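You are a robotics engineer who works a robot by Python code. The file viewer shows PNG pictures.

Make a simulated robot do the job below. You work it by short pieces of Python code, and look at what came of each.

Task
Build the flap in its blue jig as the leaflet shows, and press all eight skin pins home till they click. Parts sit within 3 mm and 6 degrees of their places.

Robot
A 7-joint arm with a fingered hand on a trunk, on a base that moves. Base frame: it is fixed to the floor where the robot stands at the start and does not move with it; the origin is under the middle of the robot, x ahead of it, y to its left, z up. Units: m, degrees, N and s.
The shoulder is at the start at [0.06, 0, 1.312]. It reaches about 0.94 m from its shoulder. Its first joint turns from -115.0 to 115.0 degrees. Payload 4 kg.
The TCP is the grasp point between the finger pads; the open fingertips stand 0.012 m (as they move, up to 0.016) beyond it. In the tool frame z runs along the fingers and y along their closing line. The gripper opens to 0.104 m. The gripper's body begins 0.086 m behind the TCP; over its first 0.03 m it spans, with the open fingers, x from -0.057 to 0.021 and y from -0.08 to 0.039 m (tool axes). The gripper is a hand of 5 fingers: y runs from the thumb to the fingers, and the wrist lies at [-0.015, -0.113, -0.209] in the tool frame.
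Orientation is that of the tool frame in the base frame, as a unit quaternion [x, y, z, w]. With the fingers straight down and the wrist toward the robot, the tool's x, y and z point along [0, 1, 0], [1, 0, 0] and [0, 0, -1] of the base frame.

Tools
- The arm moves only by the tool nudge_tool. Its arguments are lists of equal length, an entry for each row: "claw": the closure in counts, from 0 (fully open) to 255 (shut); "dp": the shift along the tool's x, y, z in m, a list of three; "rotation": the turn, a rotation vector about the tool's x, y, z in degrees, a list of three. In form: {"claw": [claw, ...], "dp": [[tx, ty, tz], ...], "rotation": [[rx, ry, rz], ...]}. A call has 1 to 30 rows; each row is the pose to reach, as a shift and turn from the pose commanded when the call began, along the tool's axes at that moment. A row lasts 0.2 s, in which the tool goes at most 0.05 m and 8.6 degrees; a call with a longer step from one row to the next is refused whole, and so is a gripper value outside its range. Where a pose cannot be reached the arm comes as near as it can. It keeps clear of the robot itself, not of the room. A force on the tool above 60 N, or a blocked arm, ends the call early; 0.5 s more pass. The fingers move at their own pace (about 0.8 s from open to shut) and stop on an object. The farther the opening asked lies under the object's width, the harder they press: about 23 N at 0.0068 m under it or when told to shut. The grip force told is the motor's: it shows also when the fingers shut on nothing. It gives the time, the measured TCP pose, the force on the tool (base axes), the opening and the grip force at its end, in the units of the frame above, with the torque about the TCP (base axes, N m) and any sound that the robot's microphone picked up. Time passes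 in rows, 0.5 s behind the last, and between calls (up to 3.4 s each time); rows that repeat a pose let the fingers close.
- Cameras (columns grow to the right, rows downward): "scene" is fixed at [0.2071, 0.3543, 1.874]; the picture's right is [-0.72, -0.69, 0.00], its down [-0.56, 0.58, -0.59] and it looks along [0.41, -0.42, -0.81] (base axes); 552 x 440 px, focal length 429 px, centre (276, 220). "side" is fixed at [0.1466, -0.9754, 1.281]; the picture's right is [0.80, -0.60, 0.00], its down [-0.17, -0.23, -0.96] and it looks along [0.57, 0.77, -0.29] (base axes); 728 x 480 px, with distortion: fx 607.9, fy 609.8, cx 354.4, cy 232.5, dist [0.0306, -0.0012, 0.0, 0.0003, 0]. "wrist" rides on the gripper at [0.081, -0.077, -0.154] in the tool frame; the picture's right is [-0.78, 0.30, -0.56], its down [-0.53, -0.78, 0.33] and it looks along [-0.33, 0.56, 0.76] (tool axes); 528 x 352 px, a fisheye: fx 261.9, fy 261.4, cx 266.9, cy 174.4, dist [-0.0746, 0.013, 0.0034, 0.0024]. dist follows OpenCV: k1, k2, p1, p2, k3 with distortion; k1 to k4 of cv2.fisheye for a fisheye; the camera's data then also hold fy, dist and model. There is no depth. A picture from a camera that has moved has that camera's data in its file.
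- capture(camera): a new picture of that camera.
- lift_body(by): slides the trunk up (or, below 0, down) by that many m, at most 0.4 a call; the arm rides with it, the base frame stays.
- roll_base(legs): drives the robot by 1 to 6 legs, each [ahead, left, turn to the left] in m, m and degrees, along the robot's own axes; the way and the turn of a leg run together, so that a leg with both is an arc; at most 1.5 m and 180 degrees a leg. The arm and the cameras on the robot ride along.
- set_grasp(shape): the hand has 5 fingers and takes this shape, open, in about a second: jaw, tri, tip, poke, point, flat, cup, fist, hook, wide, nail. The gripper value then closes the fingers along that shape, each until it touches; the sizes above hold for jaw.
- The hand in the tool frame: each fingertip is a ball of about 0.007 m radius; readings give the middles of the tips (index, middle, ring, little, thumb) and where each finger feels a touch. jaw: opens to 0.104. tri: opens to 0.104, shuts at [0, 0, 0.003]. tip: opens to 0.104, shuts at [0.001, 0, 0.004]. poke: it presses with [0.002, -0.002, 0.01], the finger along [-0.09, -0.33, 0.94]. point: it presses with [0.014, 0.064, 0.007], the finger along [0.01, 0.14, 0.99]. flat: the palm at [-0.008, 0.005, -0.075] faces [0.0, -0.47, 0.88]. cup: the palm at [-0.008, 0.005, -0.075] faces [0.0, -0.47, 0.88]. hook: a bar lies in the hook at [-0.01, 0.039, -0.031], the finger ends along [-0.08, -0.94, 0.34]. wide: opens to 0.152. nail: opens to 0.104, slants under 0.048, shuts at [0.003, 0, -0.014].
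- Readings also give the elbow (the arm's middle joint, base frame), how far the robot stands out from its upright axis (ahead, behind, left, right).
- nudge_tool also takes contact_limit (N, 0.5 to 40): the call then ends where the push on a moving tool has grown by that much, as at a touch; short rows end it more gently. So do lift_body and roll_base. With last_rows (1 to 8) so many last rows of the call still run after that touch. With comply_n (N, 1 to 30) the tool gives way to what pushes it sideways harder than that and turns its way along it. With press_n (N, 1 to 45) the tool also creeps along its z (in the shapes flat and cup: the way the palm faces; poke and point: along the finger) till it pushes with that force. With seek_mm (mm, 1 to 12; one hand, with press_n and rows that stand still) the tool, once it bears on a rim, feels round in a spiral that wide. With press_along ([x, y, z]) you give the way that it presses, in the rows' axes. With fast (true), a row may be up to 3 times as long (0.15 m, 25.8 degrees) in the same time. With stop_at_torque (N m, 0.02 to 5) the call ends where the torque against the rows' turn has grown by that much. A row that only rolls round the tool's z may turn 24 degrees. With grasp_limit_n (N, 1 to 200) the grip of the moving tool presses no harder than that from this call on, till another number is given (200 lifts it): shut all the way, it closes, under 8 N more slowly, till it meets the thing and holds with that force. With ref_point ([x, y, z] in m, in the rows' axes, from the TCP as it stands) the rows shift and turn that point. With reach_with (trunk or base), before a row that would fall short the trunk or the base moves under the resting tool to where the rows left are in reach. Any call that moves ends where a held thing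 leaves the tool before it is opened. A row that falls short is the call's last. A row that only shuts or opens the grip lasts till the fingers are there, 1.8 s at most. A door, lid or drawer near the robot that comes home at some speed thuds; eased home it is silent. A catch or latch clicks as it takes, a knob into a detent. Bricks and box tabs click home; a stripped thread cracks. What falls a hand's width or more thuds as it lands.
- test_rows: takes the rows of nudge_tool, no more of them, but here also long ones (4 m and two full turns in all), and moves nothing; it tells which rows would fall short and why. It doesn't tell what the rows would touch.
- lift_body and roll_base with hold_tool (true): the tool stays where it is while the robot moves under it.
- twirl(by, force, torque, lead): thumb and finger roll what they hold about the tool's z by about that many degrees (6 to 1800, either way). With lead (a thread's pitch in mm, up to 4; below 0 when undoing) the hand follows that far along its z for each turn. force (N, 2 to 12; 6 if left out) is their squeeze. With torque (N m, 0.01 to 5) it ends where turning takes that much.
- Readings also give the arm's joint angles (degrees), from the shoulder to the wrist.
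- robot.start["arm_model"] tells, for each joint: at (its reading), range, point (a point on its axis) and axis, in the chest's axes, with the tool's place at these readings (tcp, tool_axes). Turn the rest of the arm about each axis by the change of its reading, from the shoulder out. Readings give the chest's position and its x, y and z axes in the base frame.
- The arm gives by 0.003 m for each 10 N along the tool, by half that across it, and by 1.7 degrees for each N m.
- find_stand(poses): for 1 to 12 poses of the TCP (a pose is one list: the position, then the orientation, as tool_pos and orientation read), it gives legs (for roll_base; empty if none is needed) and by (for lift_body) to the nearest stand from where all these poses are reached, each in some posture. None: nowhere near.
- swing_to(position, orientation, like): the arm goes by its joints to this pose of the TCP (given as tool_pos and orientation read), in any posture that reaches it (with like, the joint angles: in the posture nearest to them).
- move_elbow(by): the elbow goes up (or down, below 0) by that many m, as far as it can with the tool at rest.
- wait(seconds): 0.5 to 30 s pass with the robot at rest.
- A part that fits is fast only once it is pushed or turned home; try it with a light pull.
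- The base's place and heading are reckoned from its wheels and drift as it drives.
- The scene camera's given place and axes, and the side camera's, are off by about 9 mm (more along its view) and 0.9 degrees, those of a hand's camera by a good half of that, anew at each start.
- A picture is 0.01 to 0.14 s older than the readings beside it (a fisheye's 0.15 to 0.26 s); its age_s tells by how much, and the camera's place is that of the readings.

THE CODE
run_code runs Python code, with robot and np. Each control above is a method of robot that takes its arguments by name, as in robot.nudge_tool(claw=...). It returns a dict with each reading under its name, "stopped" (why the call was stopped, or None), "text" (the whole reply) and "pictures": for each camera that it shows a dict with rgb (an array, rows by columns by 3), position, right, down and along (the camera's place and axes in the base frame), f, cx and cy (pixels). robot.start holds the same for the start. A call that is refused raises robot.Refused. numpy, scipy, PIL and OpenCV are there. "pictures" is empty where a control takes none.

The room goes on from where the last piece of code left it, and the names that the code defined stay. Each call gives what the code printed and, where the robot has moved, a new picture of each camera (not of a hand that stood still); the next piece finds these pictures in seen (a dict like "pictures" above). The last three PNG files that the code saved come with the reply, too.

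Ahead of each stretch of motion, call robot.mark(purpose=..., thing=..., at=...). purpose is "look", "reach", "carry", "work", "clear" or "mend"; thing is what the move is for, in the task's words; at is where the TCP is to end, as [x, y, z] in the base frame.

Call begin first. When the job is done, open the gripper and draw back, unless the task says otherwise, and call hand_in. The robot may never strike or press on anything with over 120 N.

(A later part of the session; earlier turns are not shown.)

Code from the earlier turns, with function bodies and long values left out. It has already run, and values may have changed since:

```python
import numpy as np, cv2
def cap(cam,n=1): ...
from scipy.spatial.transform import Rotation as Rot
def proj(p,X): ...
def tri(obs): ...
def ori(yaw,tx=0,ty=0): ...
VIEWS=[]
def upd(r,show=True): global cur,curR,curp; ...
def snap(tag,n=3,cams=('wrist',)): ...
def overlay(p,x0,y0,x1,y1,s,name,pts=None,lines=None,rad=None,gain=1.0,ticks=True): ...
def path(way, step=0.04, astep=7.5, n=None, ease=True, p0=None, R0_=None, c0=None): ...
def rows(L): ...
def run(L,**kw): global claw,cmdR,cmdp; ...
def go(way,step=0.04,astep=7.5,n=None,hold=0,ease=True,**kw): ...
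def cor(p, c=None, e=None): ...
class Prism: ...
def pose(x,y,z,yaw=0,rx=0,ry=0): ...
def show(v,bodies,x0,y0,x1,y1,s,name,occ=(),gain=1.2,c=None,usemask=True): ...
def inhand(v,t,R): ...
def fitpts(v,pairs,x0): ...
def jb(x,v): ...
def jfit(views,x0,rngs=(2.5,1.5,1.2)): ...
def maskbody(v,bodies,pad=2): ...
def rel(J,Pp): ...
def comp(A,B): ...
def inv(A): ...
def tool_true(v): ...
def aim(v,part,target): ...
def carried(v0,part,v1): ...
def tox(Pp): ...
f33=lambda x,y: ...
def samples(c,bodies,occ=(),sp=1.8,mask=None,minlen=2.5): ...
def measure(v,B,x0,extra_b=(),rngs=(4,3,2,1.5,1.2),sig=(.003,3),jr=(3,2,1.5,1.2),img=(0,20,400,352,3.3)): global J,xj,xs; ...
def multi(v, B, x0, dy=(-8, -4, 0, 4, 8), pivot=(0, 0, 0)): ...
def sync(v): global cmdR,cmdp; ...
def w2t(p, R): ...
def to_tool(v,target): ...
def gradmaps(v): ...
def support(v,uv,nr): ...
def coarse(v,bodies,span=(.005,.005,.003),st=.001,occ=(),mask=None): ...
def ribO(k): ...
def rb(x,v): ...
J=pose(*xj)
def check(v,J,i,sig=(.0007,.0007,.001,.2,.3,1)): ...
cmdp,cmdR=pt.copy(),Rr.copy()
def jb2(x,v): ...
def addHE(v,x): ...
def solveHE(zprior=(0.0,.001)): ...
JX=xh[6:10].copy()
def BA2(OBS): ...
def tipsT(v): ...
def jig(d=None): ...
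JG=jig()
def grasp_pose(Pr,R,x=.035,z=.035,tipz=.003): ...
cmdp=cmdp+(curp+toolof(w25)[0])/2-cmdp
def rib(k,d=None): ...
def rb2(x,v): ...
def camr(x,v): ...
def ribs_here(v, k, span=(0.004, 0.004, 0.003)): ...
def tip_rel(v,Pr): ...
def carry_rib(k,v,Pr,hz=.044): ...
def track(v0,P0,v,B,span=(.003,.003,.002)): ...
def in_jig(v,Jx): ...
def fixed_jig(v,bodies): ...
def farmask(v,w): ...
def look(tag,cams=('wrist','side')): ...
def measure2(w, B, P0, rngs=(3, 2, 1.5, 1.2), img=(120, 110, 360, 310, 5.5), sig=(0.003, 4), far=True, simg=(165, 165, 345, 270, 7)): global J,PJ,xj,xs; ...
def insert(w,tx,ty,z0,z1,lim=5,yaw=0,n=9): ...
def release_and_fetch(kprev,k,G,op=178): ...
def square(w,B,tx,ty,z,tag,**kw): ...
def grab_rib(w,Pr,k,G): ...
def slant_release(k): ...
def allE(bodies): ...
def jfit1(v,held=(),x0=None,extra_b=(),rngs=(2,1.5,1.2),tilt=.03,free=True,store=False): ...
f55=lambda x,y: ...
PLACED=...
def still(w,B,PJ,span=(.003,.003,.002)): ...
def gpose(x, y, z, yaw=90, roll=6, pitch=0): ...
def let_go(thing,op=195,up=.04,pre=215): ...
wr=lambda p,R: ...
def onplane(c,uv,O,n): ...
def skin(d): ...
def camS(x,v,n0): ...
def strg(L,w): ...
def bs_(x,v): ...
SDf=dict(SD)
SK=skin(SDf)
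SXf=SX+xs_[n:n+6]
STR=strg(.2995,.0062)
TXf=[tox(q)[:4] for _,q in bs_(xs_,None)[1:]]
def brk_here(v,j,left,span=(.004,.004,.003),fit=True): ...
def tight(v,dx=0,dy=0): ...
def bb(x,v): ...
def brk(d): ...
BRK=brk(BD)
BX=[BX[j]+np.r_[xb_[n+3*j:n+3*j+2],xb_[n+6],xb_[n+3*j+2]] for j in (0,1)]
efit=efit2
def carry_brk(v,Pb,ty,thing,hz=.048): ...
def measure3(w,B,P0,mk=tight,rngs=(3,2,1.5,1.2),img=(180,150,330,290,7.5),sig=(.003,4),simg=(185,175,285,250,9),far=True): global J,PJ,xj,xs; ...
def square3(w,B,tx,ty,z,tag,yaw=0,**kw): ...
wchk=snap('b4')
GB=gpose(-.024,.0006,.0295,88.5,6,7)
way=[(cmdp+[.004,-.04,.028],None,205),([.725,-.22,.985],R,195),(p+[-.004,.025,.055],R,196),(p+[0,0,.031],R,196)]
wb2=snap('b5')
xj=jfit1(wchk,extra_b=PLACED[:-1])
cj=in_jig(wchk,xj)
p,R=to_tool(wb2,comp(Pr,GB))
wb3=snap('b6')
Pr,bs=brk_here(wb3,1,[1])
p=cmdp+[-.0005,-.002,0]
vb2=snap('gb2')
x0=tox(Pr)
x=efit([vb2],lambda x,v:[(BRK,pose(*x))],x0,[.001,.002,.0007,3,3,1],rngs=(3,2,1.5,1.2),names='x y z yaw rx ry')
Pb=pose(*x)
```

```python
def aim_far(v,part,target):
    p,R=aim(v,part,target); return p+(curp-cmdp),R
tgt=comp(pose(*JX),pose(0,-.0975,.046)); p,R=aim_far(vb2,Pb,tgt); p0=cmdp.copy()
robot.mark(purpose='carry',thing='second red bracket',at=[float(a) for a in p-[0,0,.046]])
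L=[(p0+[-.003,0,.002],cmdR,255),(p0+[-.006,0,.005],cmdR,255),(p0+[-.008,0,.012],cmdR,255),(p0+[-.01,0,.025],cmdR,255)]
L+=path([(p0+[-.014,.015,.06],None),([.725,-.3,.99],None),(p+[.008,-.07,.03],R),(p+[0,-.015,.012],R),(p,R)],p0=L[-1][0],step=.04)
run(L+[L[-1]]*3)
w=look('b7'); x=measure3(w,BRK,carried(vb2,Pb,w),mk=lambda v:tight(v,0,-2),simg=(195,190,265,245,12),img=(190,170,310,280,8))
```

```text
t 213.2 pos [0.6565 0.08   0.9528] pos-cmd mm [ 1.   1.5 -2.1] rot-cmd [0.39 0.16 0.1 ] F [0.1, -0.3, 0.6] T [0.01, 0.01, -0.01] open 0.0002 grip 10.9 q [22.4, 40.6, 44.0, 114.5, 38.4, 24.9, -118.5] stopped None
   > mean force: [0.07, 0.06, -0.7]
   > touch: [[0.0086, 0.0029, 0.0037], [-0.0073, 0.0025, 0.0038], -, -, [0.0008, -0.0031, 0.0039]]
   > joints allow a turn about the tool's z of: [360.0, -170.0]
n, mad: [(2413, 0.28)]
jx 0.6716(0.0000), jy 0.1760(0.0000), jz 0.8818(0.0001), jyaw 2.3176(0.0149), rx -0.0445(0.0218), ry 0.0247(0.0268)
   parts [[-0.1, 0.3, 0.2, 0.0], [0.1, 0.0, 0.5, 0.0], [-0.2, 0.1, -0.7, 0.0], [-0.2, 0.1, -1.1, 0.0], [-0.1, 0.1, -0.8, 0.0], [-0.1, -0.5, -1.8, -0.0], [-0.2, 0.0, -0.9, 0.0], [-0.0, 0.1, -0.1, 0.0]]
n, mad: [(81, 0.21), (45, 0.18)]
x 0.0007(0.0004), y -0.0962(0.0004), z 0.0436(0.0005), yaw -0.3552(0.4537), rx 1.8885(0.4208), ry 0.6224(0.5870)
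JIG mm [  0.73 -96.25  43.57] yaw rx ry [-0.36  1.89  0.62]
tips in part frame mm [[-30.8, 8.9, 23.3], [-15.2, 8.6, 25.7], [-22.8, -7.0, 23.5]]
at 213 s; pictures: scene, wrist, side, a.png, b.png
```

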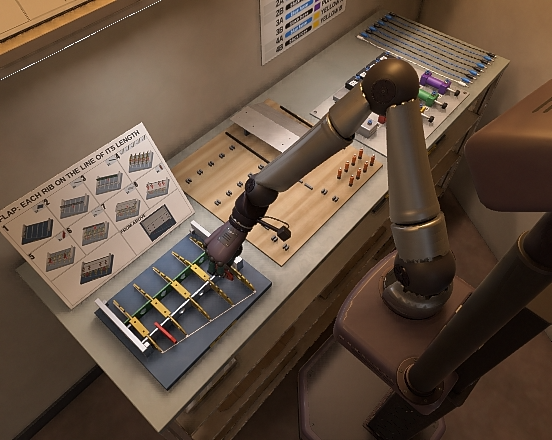

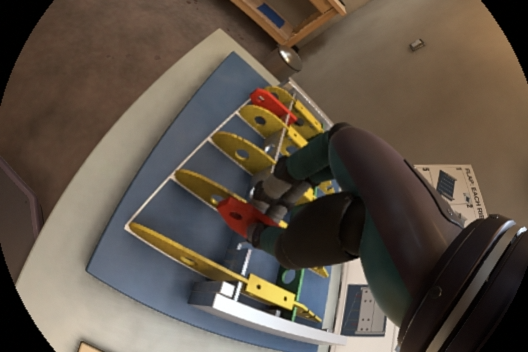

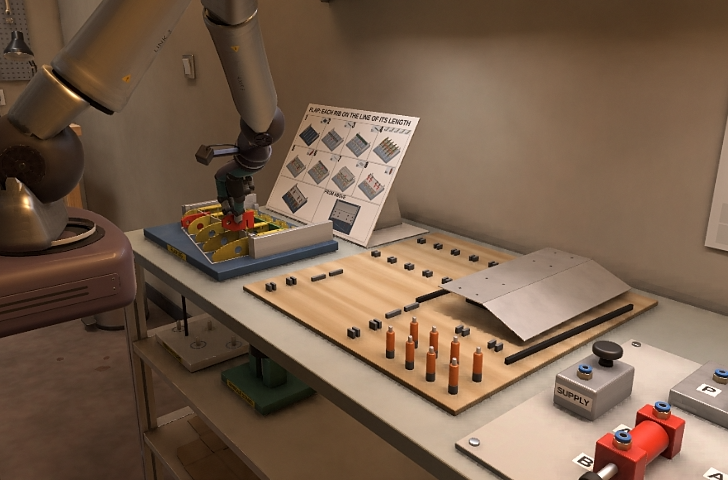

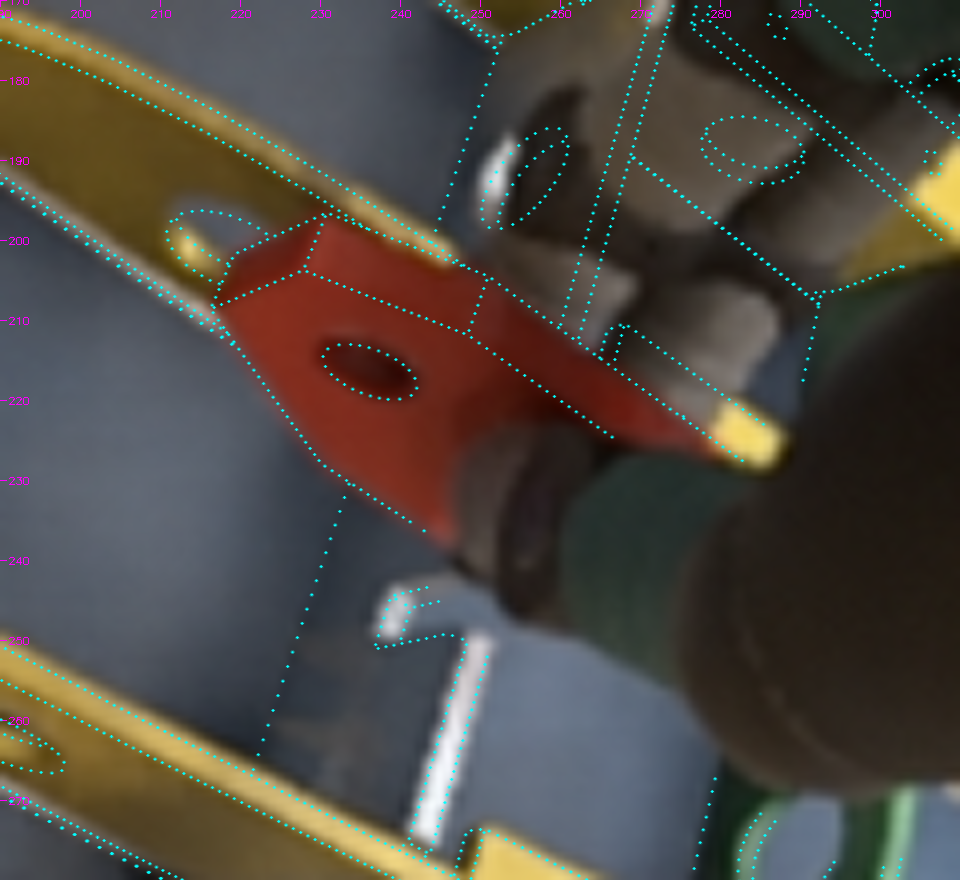

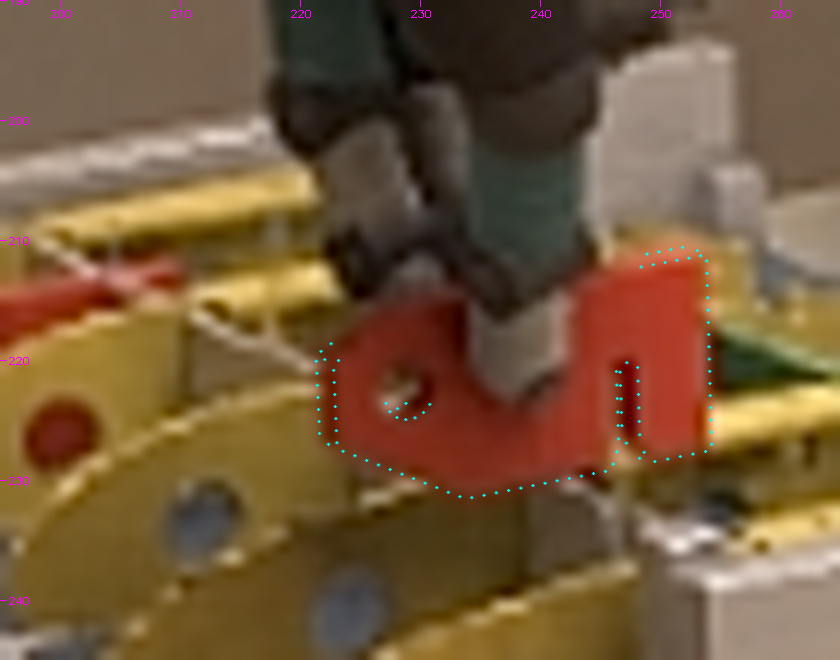

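```python
xs=tox(comp(J,pose(.0010,-.0958,.0429,-.36,1.6,.4)))
w,x=square3(w,BRK,0,-.0975,.0365,'b8',mk=lambda v:tight(v,0,-2),img=None)
```

```text
t 214.2 pos [0.657  0.0774 0.9477] pos-cmd mm [ 2.7  0.  -0.7] rot-cmd [0.34 0.09 0.29] F [0.5, 0.1, -0.3] T [0.04, 0.01, -0.02] open 0.0002 grip 10.5 q [20.6, 40.5, 42.5, 114.3, 37.2, 24.2, -117.7] stopped None
   > mean force: [-0.17, 0.13, -0.2]
   > touch: [[0.0076, 0.0023, 0.004], [-0.0081, 0.0034, 0.0041], -, -, [-0.0007, -0.0026, 0.0043]]
   > joints allow a turn about the tool's z of: [360.0, -170.0]
n, mad: [(2361, 0.3)]
jx 0.6733(0.0000), jy 0.1767(0.0000), jz 0.8813(0.0001), jyaw 2.2385(0.0150), rx -0.0452(0.0217), ry 0.0375(0.0272)
   parts [[-0.0, 0.1, 0.1, 0.0], [0.1, 0.0, 0.5, 0.0], [-0.1, 0.1, -0.5, 0.0], [-0.2, 0.1, -1.2, 0.0], [-0.1, 0.1, -0.7, 0.0], [-0.1, -0.5, -1.9, -0.0], [-0.2, 0.0, -1.0, -0.0], [0.1, 0.0, 0.2, 0.0]]
n, mad: [(78, 0.15), (46, 0.23)]
x 0.0004(0.0004), y -0.0992(0.0005), z 0.0388(0.0005), yaw -0.2560(0.4478), rx 0.6213(0.4386), ry -0.4611(0.5945)
JIG mm [  0.41 -99.23  38.77] yaw rx ry [-0.26  0.62 -0.46]
tips in part frame mm [[-30.7, 9.2, 22.7], [-15.1, 9.0, 24.9], [-22.6, -6.7, 23.0]]
at 214 s; pictures: scene, wrist, side
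```

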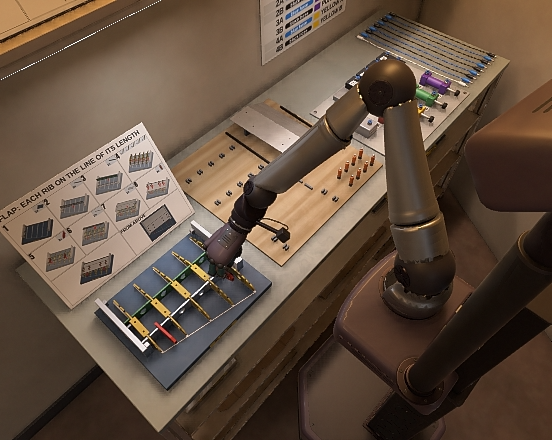

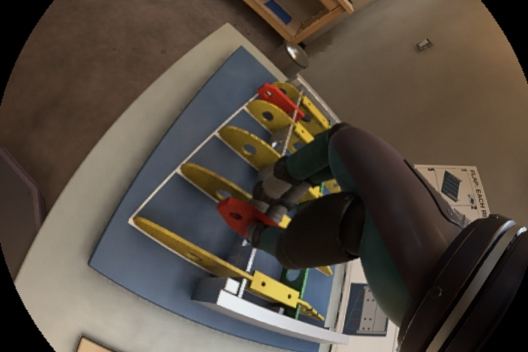

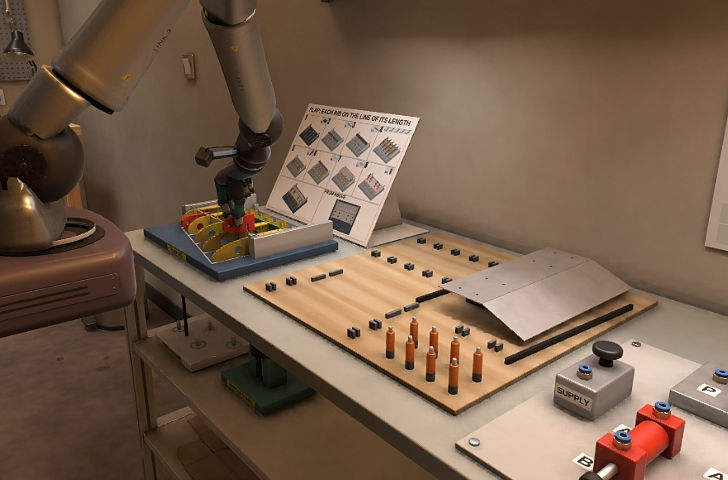

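```python
xs=tox(comp(J,pose(.0009,-.0985,.0378,-.26,.6,-.2)))
r=insert(w,0,-.0975,.0358,-.002,lim=3.5,n=10)
w0=w; w=look('b9'); x=measure3(w,BRK,carried(w0,pose(*xs),w),mk=lambda v:tight(v,0,-2),img=(190,170,310,280,8),far=False)
```

```text
t 217.4 pos [0.6548 0.078  0.9092] pos-cmd mm [0. 0. 0.] rot-cmd [ 0.14  0.13 -0.01] F [0.5, 0.2, 0.5] T [0.03, 0.04, -0.01] open 0.0002 grip 11.0 q [19.8, 46.9, 42.0, 114.1, 35.7, 19.1, -120.2] stopped stopped in row 14: the force on the tool changed by as much as was asked; the commanded pose now lies on the row's line, as far along as the tool got
   > mean force: [0.91, -0.43, 4.71]
   > touch: [[0.0086, 0.003, 0.004], [-0.0074, 0.003, 0.0035], -, -, [-0.0001, -0.0031, 0.0043]]
   > joints allow a turn about the tool's z of: [360.0, -170.0]
   > stopped in row 14: the force on the tool changed by as much as was asked; the commanded pose now lies on the row's line, as far along as the tool got
n, mad: [(2288, 0.31)]
jx 0.6712(0.0001), jy 0.1764(0.0000), jz 0.8821(0.0001), jyaw 2.3106(0.0147), rx -0.0715(0.0202), ry 0.0333(0.0253)
   parts [[0.3, 0.0, 1.4, 0.1], [0.3, -0.0, 1.8, 0.1], [0.0, -0.0, 0.3, -0.0], [0.1, -0.1, 0.8, -0.0], [0.0, -0.0, -0.5, -0.0], [-0.2, -0.4, -0.3, 0.0], [0.2, -0.1, 0.7, -0.0], [0.2, -0.1, 1.1, -0.0]]
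n, mad: [(77, 0.12)]
x 0.0009(0.0011), y -0.0985(0.0013), z -0.0003(0.0021), yaw 1.0734(0.9234), rx -0.4201(0.7933), ry 0.3094(1.2766)
JIG mm [  0.94 -98.46  -0.32] yaw rx ry [ 1.07 -0.42  0.31]
tips in part frame mm [[-30.7, 8.9, 23.3], [-15.1, 8.3, 25.8], [-22.9, -7.1, 23.6]]
at 217 s; pictures: scene, wrist, side, a.png
```

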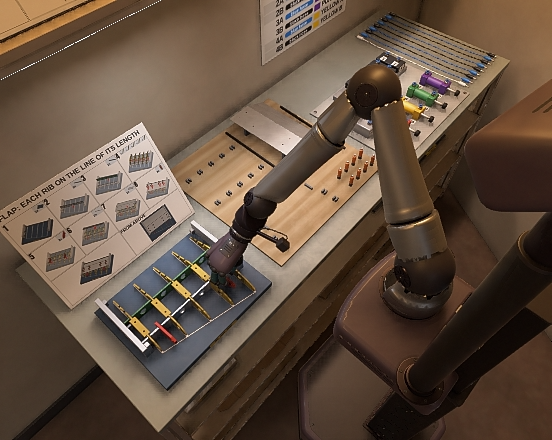

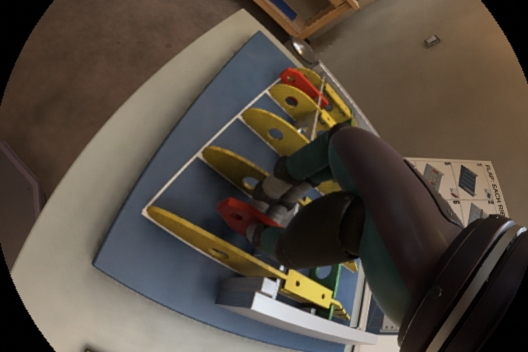

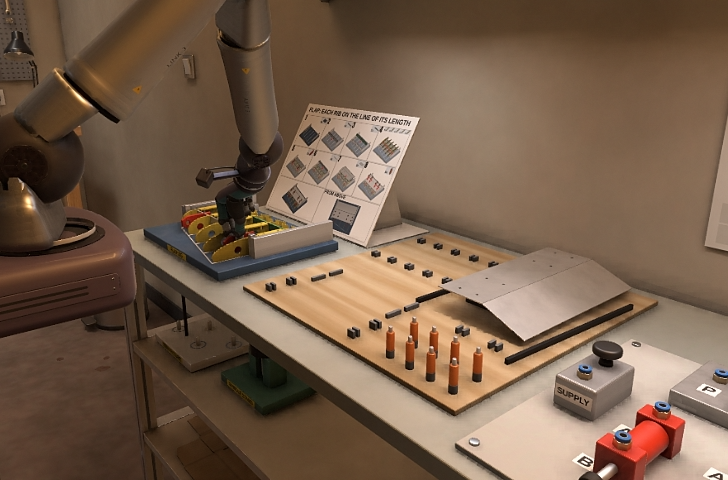

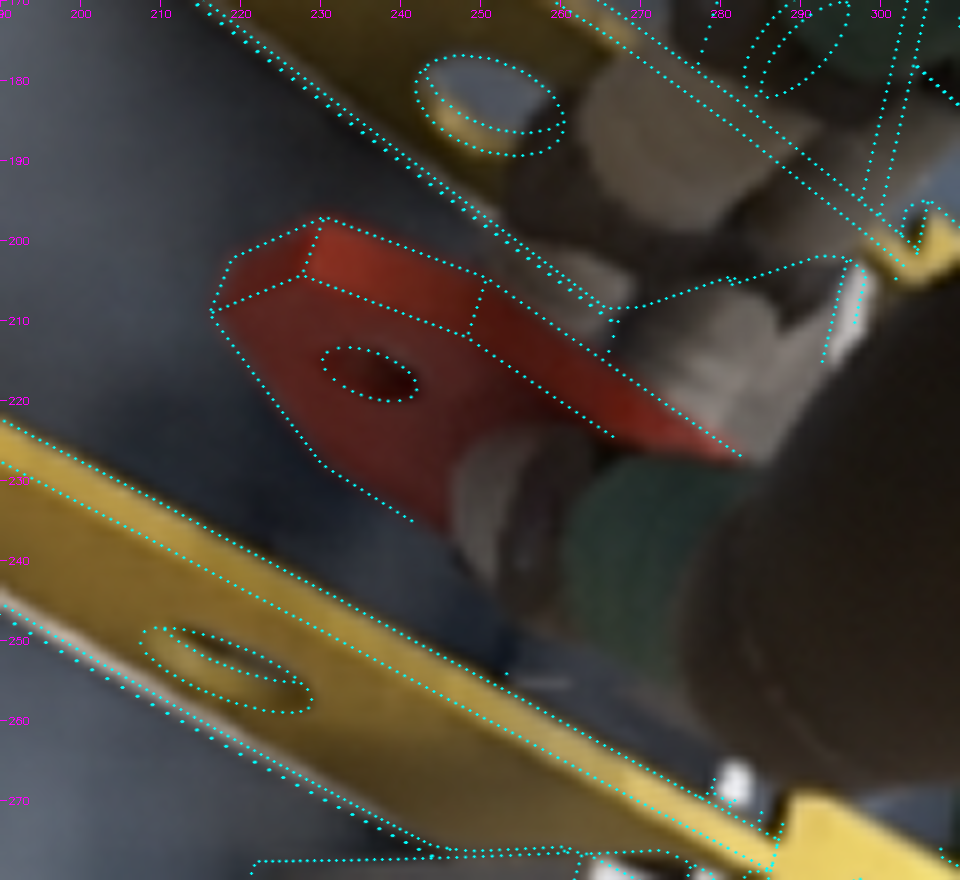

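```python
PLACED.append((BRK,pose(0,-.0975,0)))
sn=cap('side',6); sn['cam']='side'
overlay(w,235,110,365,290,6,'a.png',gain=1.6)
overlay(sn,205,165,265,245,13,'b.png',gain=1.5)
for i,vv in enumerate(VIEWS):
    if vv['cam']=='side': print(i,vv['tag'],np.round(vv['tp'],3),round(float(np.degrees(np.arctan2(vv['tR'][1,1],vv['tR'][0,1])))),np.round(vv['tips'][[0,4],1],3))
print(np.array(cur['fingertips']))
```

```text
2 v1 [ 0.48 -0.51  1.17] 0 [ 0.058 -0.059]
5 v2 [ 0.57  -0.381  1.038] 2 [ 0.04  -0.041]
8 v3 [ 0.609 -0.224  0.976] 2 [ 0.023 -0.024]
11 v4 [ 0.623 -0.222  0.897] 3 [ 0.018 -0.019]
14 v5 [ 0.624 -0.221  0.901] 3 [ 0.007 -0.005]
17 v6 [0.669 0.18  0.969] 3 [ 0.008 -0.004]
20 v7 [0.672 0.185 0.96 ] 18 [ 0.008 -0.004]
29 v14 [0.673 0.152 0.976] 3 [ 0.058 -0.059]
42 v25 [ 0.844 -0.088  0.97 ] 92 [ 0.024 -0.024]
47 v29s [0.706 0.245 0.964] 93 [ 0.007 -0.006]
49 v30 [0.705 0.244 0.946] 91 [ 0.007 -0.008]
51 v31 [0.704 0.244 0.905] 91 [ 0.007 -0.007]
55 v34 [0.712 0.116 0.951] 91 [ 0.005 -0.009]
57 v35 [0.71  0.115 0.941] 86 [ 0.005 -0.009]
59 v36 [0.71  0.115 0.904] 87 [ 0.005 -0.009]
64 v39 [0.702 0.31  0.956] 91 [ 0.004 -0.01 ]
66 v40 [0.703 0.311 0.943] 91 [ 0.004 -0.01 ]
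68 v41 [0.703 0.312 0.921] 90 [ 0.004 -0.01 ]
70 v42 [0.702 0.311 0.958] 90 [ 0.021 -0.022]
72 v43 [0.709 0.311 0.939] 86 [ 0.02  -0.021]
74 v44 [0.71  0.309 0.939] 86 [ 0.003 -0.005]
76 st [0.71  0.309 0.939] 86 [ 0.003 -0.005]
81 d1 [ 0.869 -0.232  0.936] 90 [ 0.005 -0.007]
83 d2 [0.643 0.046 0.96 ] 91 [ 0.005 -0.007]
85 d3 [0.645 0.046 0.951] 92 [ 0.005 -0.007]
87 d4 [0.646 0.047 0.922] 92 [ 0.005 -0.007]
89 d5 [0.646 0.047 0.912] 92 [ 0.005 -0.007]
93 e1 [0.711 0.18  0.955] 91 [ 0.005 -0.009]
95 e2 [0.705 0.178 0.942] 89 [ 0.005 -0.009]
97 e3 [0.706 0.181 0.94 ] 87 [ 0.005 -0.009]
99 e4 [0.707 0.181 0.904] 88 [ 0.005 -0.008]
103 b1 [0.644 0.271 0.962] 93 [ 0.006 -0.01 ]
105 b2 [0.643 0.275 0.952] 96 [ 0.006 -0.01 ]
107 b3 [0.644 0.276 0.91 ] 96 [ 0.006 -0.01 ]
113 b7 [0.656 0.08  0.953] 93 [ 0.008 -0.008]
115 b8 [0.657 0.077 0.948] 93 [ 0.008 -0.008]
117 b9 [0.655 0.078 0.909] 93 [ 0.008 -0.008]
[[ 0.0081  0.0083  0.0039]
 [-0.0077  0.0079  0.0036]
 [-0.0251 -0.0035 -0.0651]
 [-0.0371 -0.0046 -0.0709]
 [ 0.0002 -0.0077  0.0034]]
at 217 s; pictures: a.png, b.png
```

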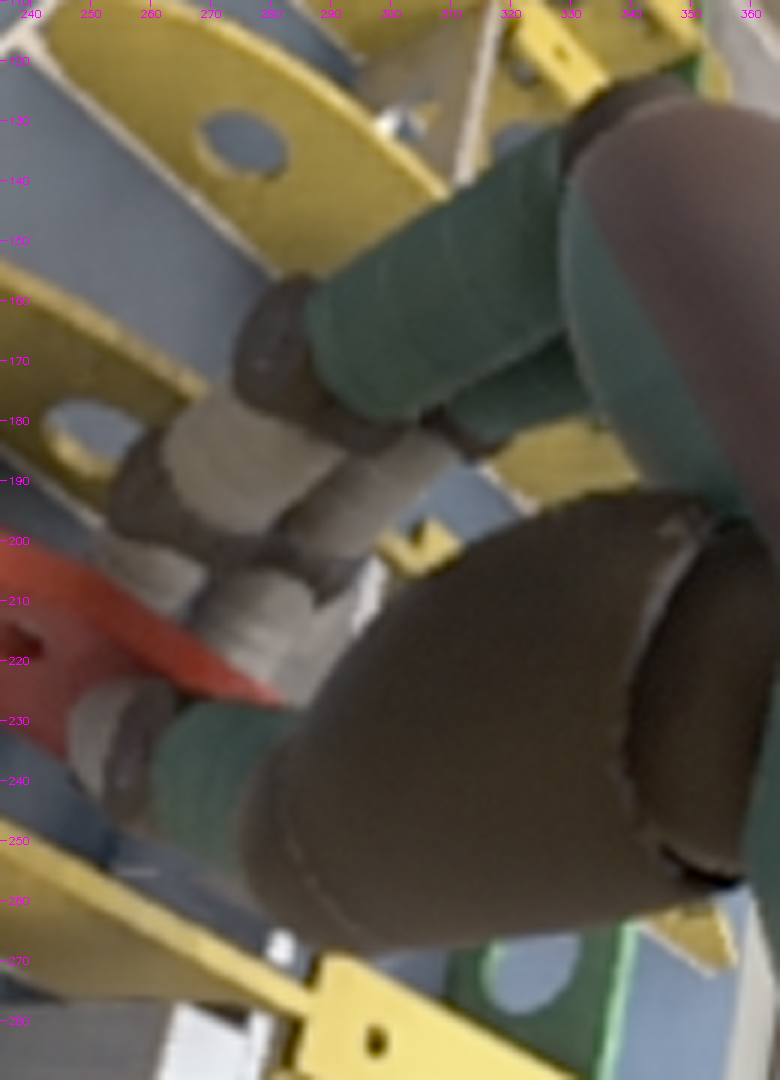

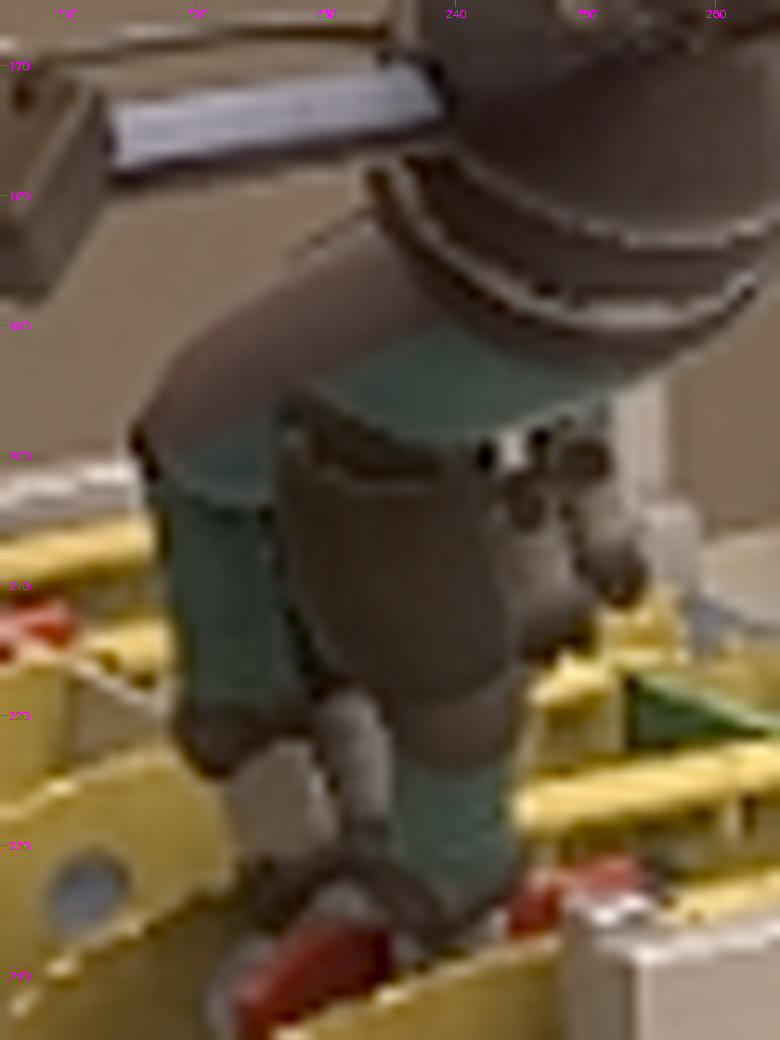

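```python
a,b=VIEWS[112],VIEWS[113]; T=tool_true(a)
overlay(b,210,165,260,230,15,'a.png',gain=1.7)
for nm,u1,u2 in [('PIP',(278.5,167.5),(220.8,198.3)),('DIP',(257,191),(225.3,213.5)),('IP',(256,235.5),(234.5,211)),('hub',(292,249),(238.3,197.5)),('MCP',(333,131),(216.5,177))]:
    X,r=tri([(cor(a),u1),(cor(b),u2)]); print(nm,np.round((X-T[0])@T[1]*1e3,1),r)
print(proj(cor(b),T[0]+a['tips']@T[1].T).round(1), proj(cor(a),T[0]+a['tips']@T[1].T).round(1))
# open hand, tri
a,b=VIEWS[41],VIEWS[42]; T=tool_true(a); u=proj(cor(b),T[0])[0].astype(int); overlay(b,u[0]-35,u[1]-55,u[0]+30,u[1]+12,14,'b.png',gain=1.7); overlay(a,230,110,365,295,6,'c.png',gain=1.6); print(a['tips'])
```

```text
PIP [ 19.5  16.6 -39.9] [array([2. , 2.7]), array([-1.1,  0.2])]
DIP [13.7 15.8 -6.1] [array([0.8, 1.2]), array([-0.5,  0.1])]
IP [ 11.4 -21.  -23.1] [array([0.9, 1. ]), array([-0.4,  0.1])]
hub [  4.3 -30.1 -52. ] [array([0.9, 0.8]), array([-0.3,  0.1])]
MCP [ 18.7  22.2 -82.5] [array([1.3, 2.1]), array([-0.7,  0. ])]
[[229.8 218.5]
 [236.9 216.1]
 [243.6 183.3]
 [249.  179. ]
 [237.3 219.7]] [[253.5 208.5]
 [270.4 219. ]
 [355.9 223.7]
 [374.8 231.6]
 [255.7 232.4]]
[[ 0.0083  0.0239  0.0043]
 [-0.0095  0.0249  0.0045]
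 [-0.0249 -0.0069 -0.0551]
 [-0.0358 -0.0074 -0.0622]
 [ 0.0003 -0.0245  0.0033]]
at 217 s; pictures: a.png, b.png, c.png
```

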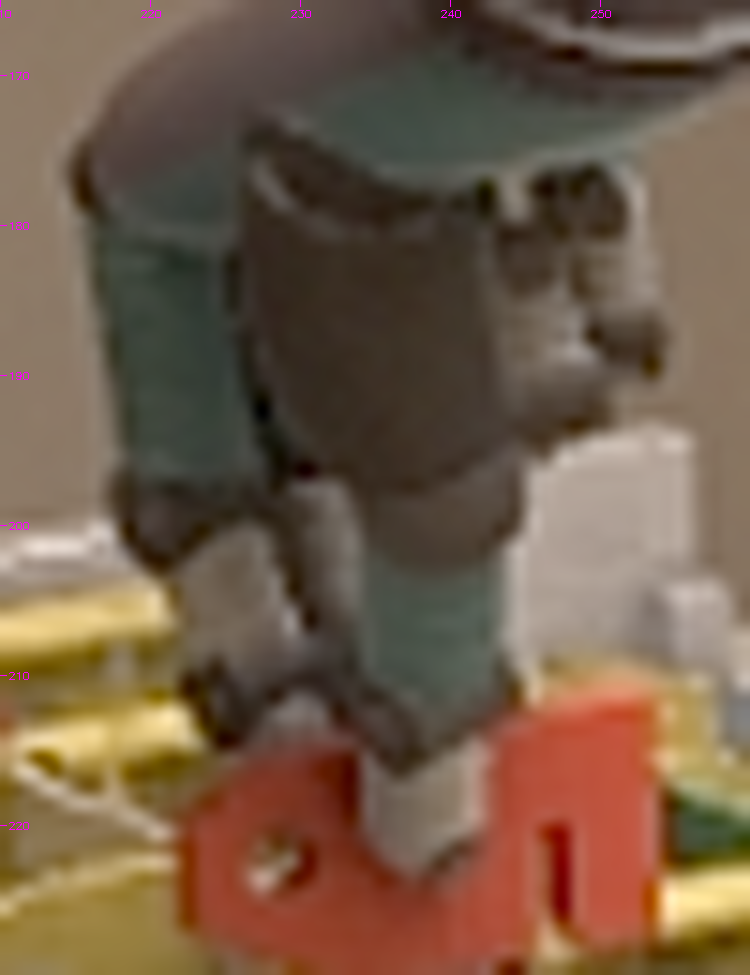

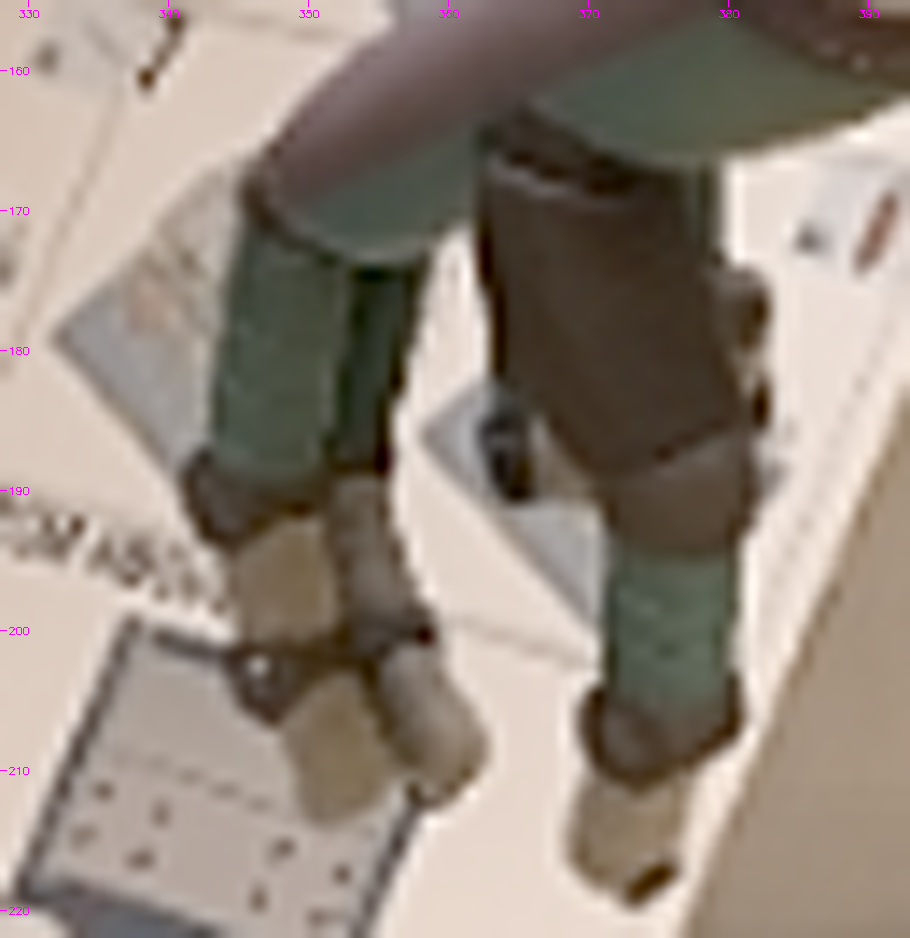

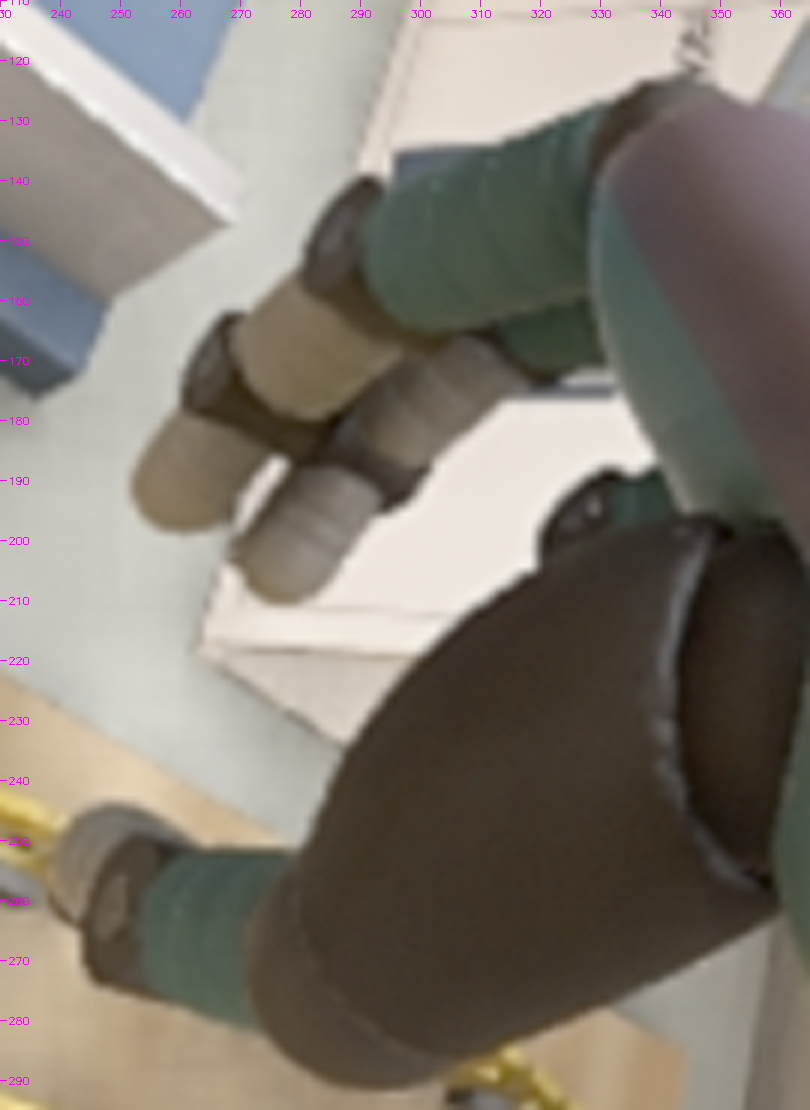

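```python
let_go('second red bracket',op=218,up=.034,pre=222)
wchk=snap('b10')
# stringer frame: y along it; pose yaw about -90, so its +y is the base's +x; tool yaw 0 in that frame
GS=gpose(0,-.026,.0108,0,1.5,0)
p,R=comp(pose(*TXf[0]),GS); print(p,R)
robot.mark(purpose='reach',thing='first black stringer',at=[float(a) for a in p])
way=[(cmdp+[.008,-.015,.03],Rot.from_euler('z',-12,degrees=True).as_matrix()@cmdR,215),([.775,-.13,.99],ori(0),212),(p+[-.015,.025,.075],Rot.from_euler('z',10,degrees=True).as_matrix()@R,212),(p+[0,.002,.04],R,212)]
L=path(way,astep=8); print(len(L))
print(robot.test_rows(**rows(L))['text'])
```

```text
t 219.5 pos [0.654  0.0782 0.9446] pos-cmd mm [-0.8  0.2  1.4] rot-cmd [ 0.14  0.02 -0.02] F [-0.2, 0.1, -0.4] T [-0.01, -0.01, -0.01] open 0.0145 grip 0.2 q [20.2, 40.7, 42.6, 114.6, 35.8, 23.4, -116.3] stopped None
   > joints allow a turn about the tool's z of: [360.0, -170.0]
[ 0.9097 -0.3082  0.8815] [[ 1.      0.0055  0.0001]
 [ 0.0055 -0.9996 -0.0262]
 [ 0.      0.0262 -0.9997]]
25
would fall short: row 25 (row 25: joint 4 at its end (1 is at the shoulder); short by 0.008 m and 167.0 degrees; another posture of the arm reaches the last pose; with reach_with the robot looks for a place from which the rows are in reach)
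fingertips at the last pose, as now bent (base frame): [[0.917, -0.32, 0.917], [0.9, -0.32, 0.917], [0.884, -0.298, 0.976], [0.873, -0.297, 0.983], [0.909, -0.29, 0.917]]
at 220 s; pictures: scene, wrist, side
```

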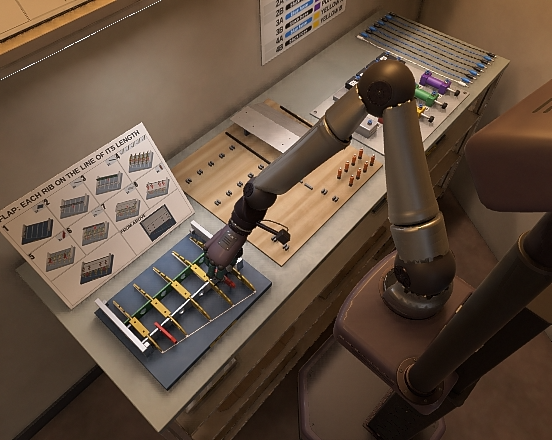

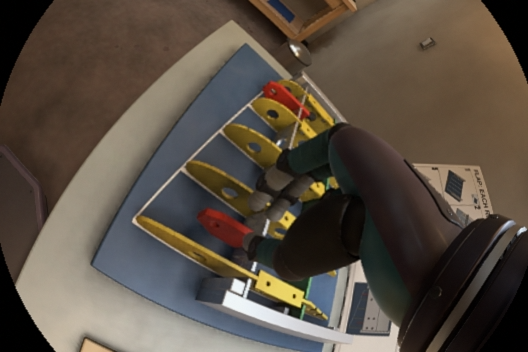

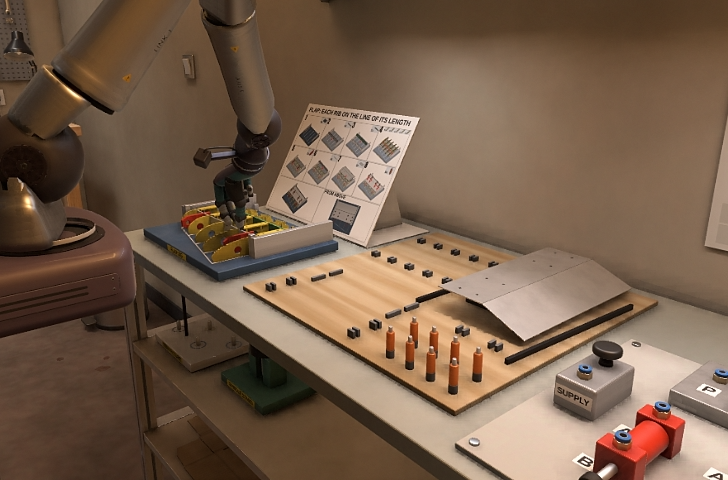

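```python
def rows(L):
    rv=[]; prev=np.zeros(3)
    for p,R,c in L:
        a=np.degrees(Rot.from_matrix(cmdR.T@R).as_rotvec()); n_=np.linalg.norm(a)
        if n_>90:
            b=a*(n_-360)/n_
            if np.linalg.norm(b-prev)<np.linalg.norm(a-prev): a=b
        rv.append([float(t) for t in a]); prev=a
    return dict(claw=[int(c) for p,R,c in L],dp=[[float(a) for a in cmdR.T@(p-cmdp)] for p,R,c in L],rotation=rv)
print(np.round(rows(L)['rotation'],1)[-5:])
r=robot.test_rows(**rows(L)); print(r['text'])
```

```text
[[ 11.4  -5.2 157.2]
 [ 11.5  -6.4 165. ]
 [ 11.7  -7.7 172.8]
 [ 11.9  -8.6 179. ]
 [ 12.   -9.1 182.1]]
every row is in reach
fingertips at the last pose, as now bent (base frame): [[0.917, -0.32, 0.917], [0.9, -0.32, 0.917], [0.884, -0.298, 0.976], [0.873, -0.297, 0.983], [0.909, -0.29, 0.917]]
at 220 s; pictures: scene, wrist, side
```

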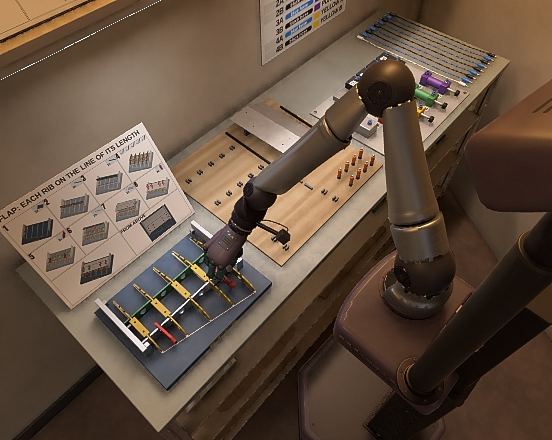

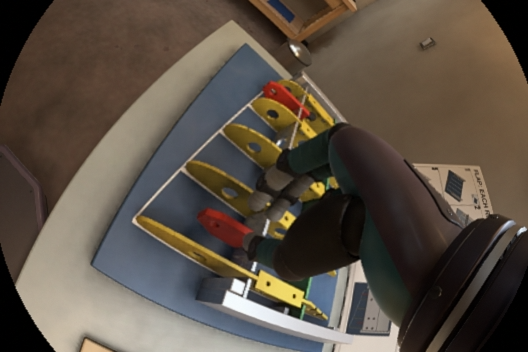

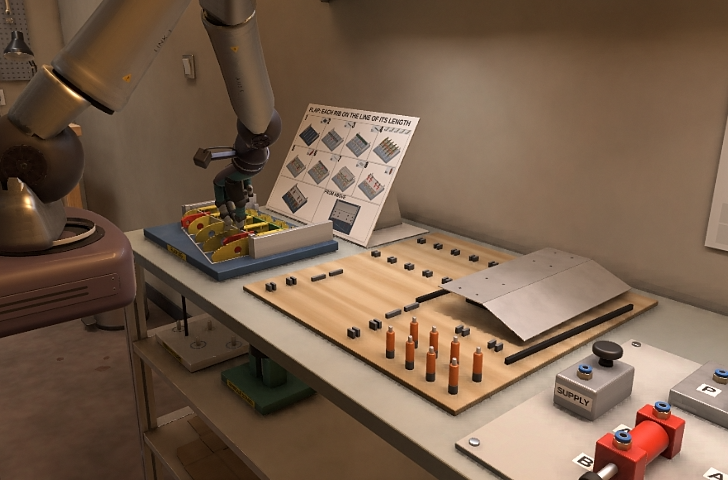

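```python
run(L+[L[-1]]*3)
ws=snap('s0')
def str_here(v,j,left,span=(.004,.004,.003),mk=None,x0=None):
    if mk is not None: v['mask']=mk
    def b(x,v): return [(STR,pose(*(TXf[i]+np.r_[x[:3],0]+(np.r_[x[3:5],0,x[5]] if i==j else 0)))) for i in left]+[(SK,pose(*(SXf+np.r_[x[:3],0,0,0]+np.r_[x[6:9],x[9],0,0])))]
    d=coarse(v,b(np.zeros(10),v),span=span)
    x=efit([v],b,np.r_[d,np.zeros(7)],[.001]*3+[.0008,.0008,.5]+[.0005]*3+[.2],rngs=(2.5,2,1.5,1.2))
    print('shift',np.round(x[:5]*1e3,1),np.round(x[5],2),'skin',np.round(x[6:9]*1e3,1),np.round(x[9],2)); return b(x,v)[left.index(j)][1],b(x,v)
Pr,bs=str_here(ws,0,[0,1]); tip_rel(ws,Pr)
show(ws,bs,0,0,528,352,2.4,'a.png')
```

```text
t 225.2 pos [ 0.9094 -0.3069  0.9193] pos-cmd mm [-0.3 -0.7 -2.2] rot-cmd [0.35 0.01 0.15] F [0.1, -0.1, -0.3] T [0.01, -0.01, -0.04] open 0.0154 grip 0.1 q [-24.4, 85.7, -79.7, 58.0, 46.0, 64.8, 66.7] stopped None
   > mean force: [0.34, -0.1, -0.1]
   > joints allow a turn about the tool's z of: [40.0, -180.0]
n, mad: [(996, 0.26)]
shift [ 0.8 -0.7  1.6 -0.6 -0.2] 0.13 skin [ 0.3  0.7 -0.4] -0.02
tips in part frame mm [[14.4, -17.1, 44.6], [14.1, -34.0, 44.9], [-17.3, -25.3, 45.8]]
at 225 s; pictures: scene, wrist, side, a.png
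```

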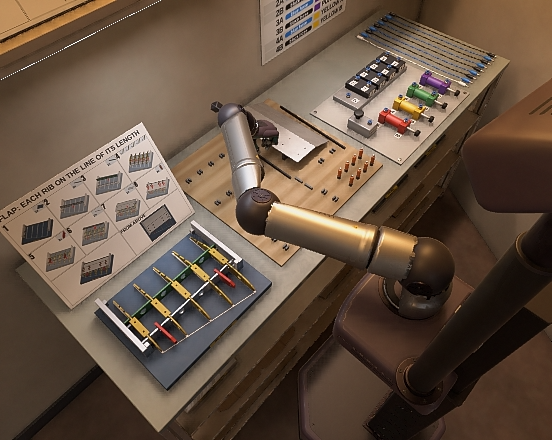

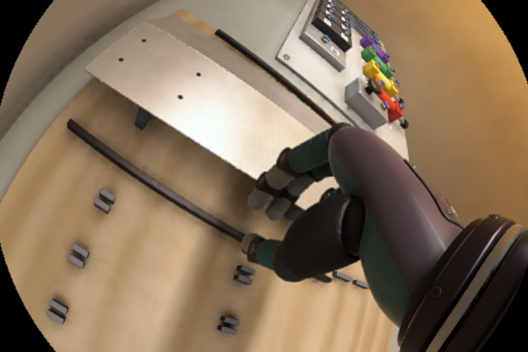

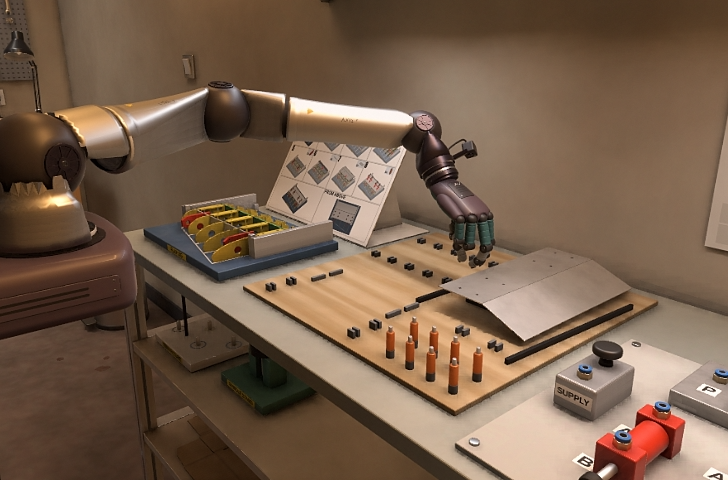

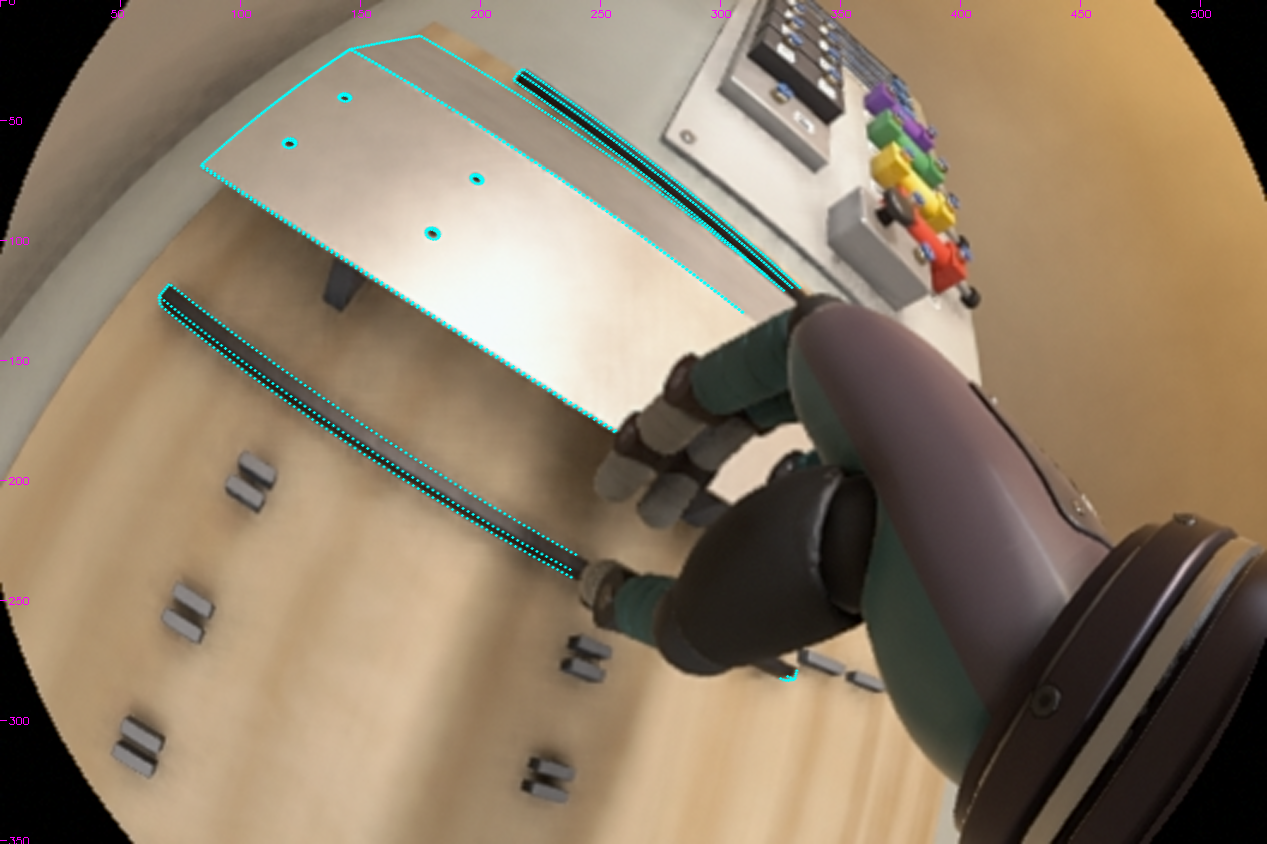

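```python
overlay(ws,235,110,365,230,8,'a.png',gain=1.6)
def intool(v,uv,x):
    T=tool_true(v); X=onplane(cor(v),uv,T[0]+T[1][:,0]*x,T[1][:,0]); return np.round((X-T[0])@T[1]*1e3,1)
a=VIEWS[112]
for x_ in (.015,.017,.019): print(x_,'closed',intool(a,(278.5,167.5),x_),intool(a,(257,191),x_),'open',intool(VIEWS[41],(286,151),x_),intool(VIEWS[41],(264,171),x_))
q=bs[-1][1]; E=q[0]+np.array([[SDf['x0'],y_,0] for y_ in (-.06,-.03,0)])@q[1].T; print(np.round((E-Pr[0])@Pr[1]*1e3,1))
sn=cap('side',4); sn['cam']='side'; overlay(sn,435,190,515,290,9,'b.png',gain=1.5)
```

```text
0.015 closed [ 15.   28.  -26.8] [15.  15.8 -6.9] open [ 15.   41.8 -29.4] [15.  34.6 -5.6]
0.017 closed [ 17.   24.7 -31. ] [ 17.   12.9 -11.7] open [ 17.   38.  -33.5] [ 17.   31.  -10.4]
0.019 closed [ 19.   21.3 -35.1] [ 19.    9.9 -16.4] open [ 19.   34.2 -37.5] [ 19.   27.4 -15.2]
[[ 35.2 -51.6  40.3]
 [ 34.2 -21.6  40.3]
 [ 33.3   8.4  40.3]]
at 225 s; pictures: a.png, b.png
```

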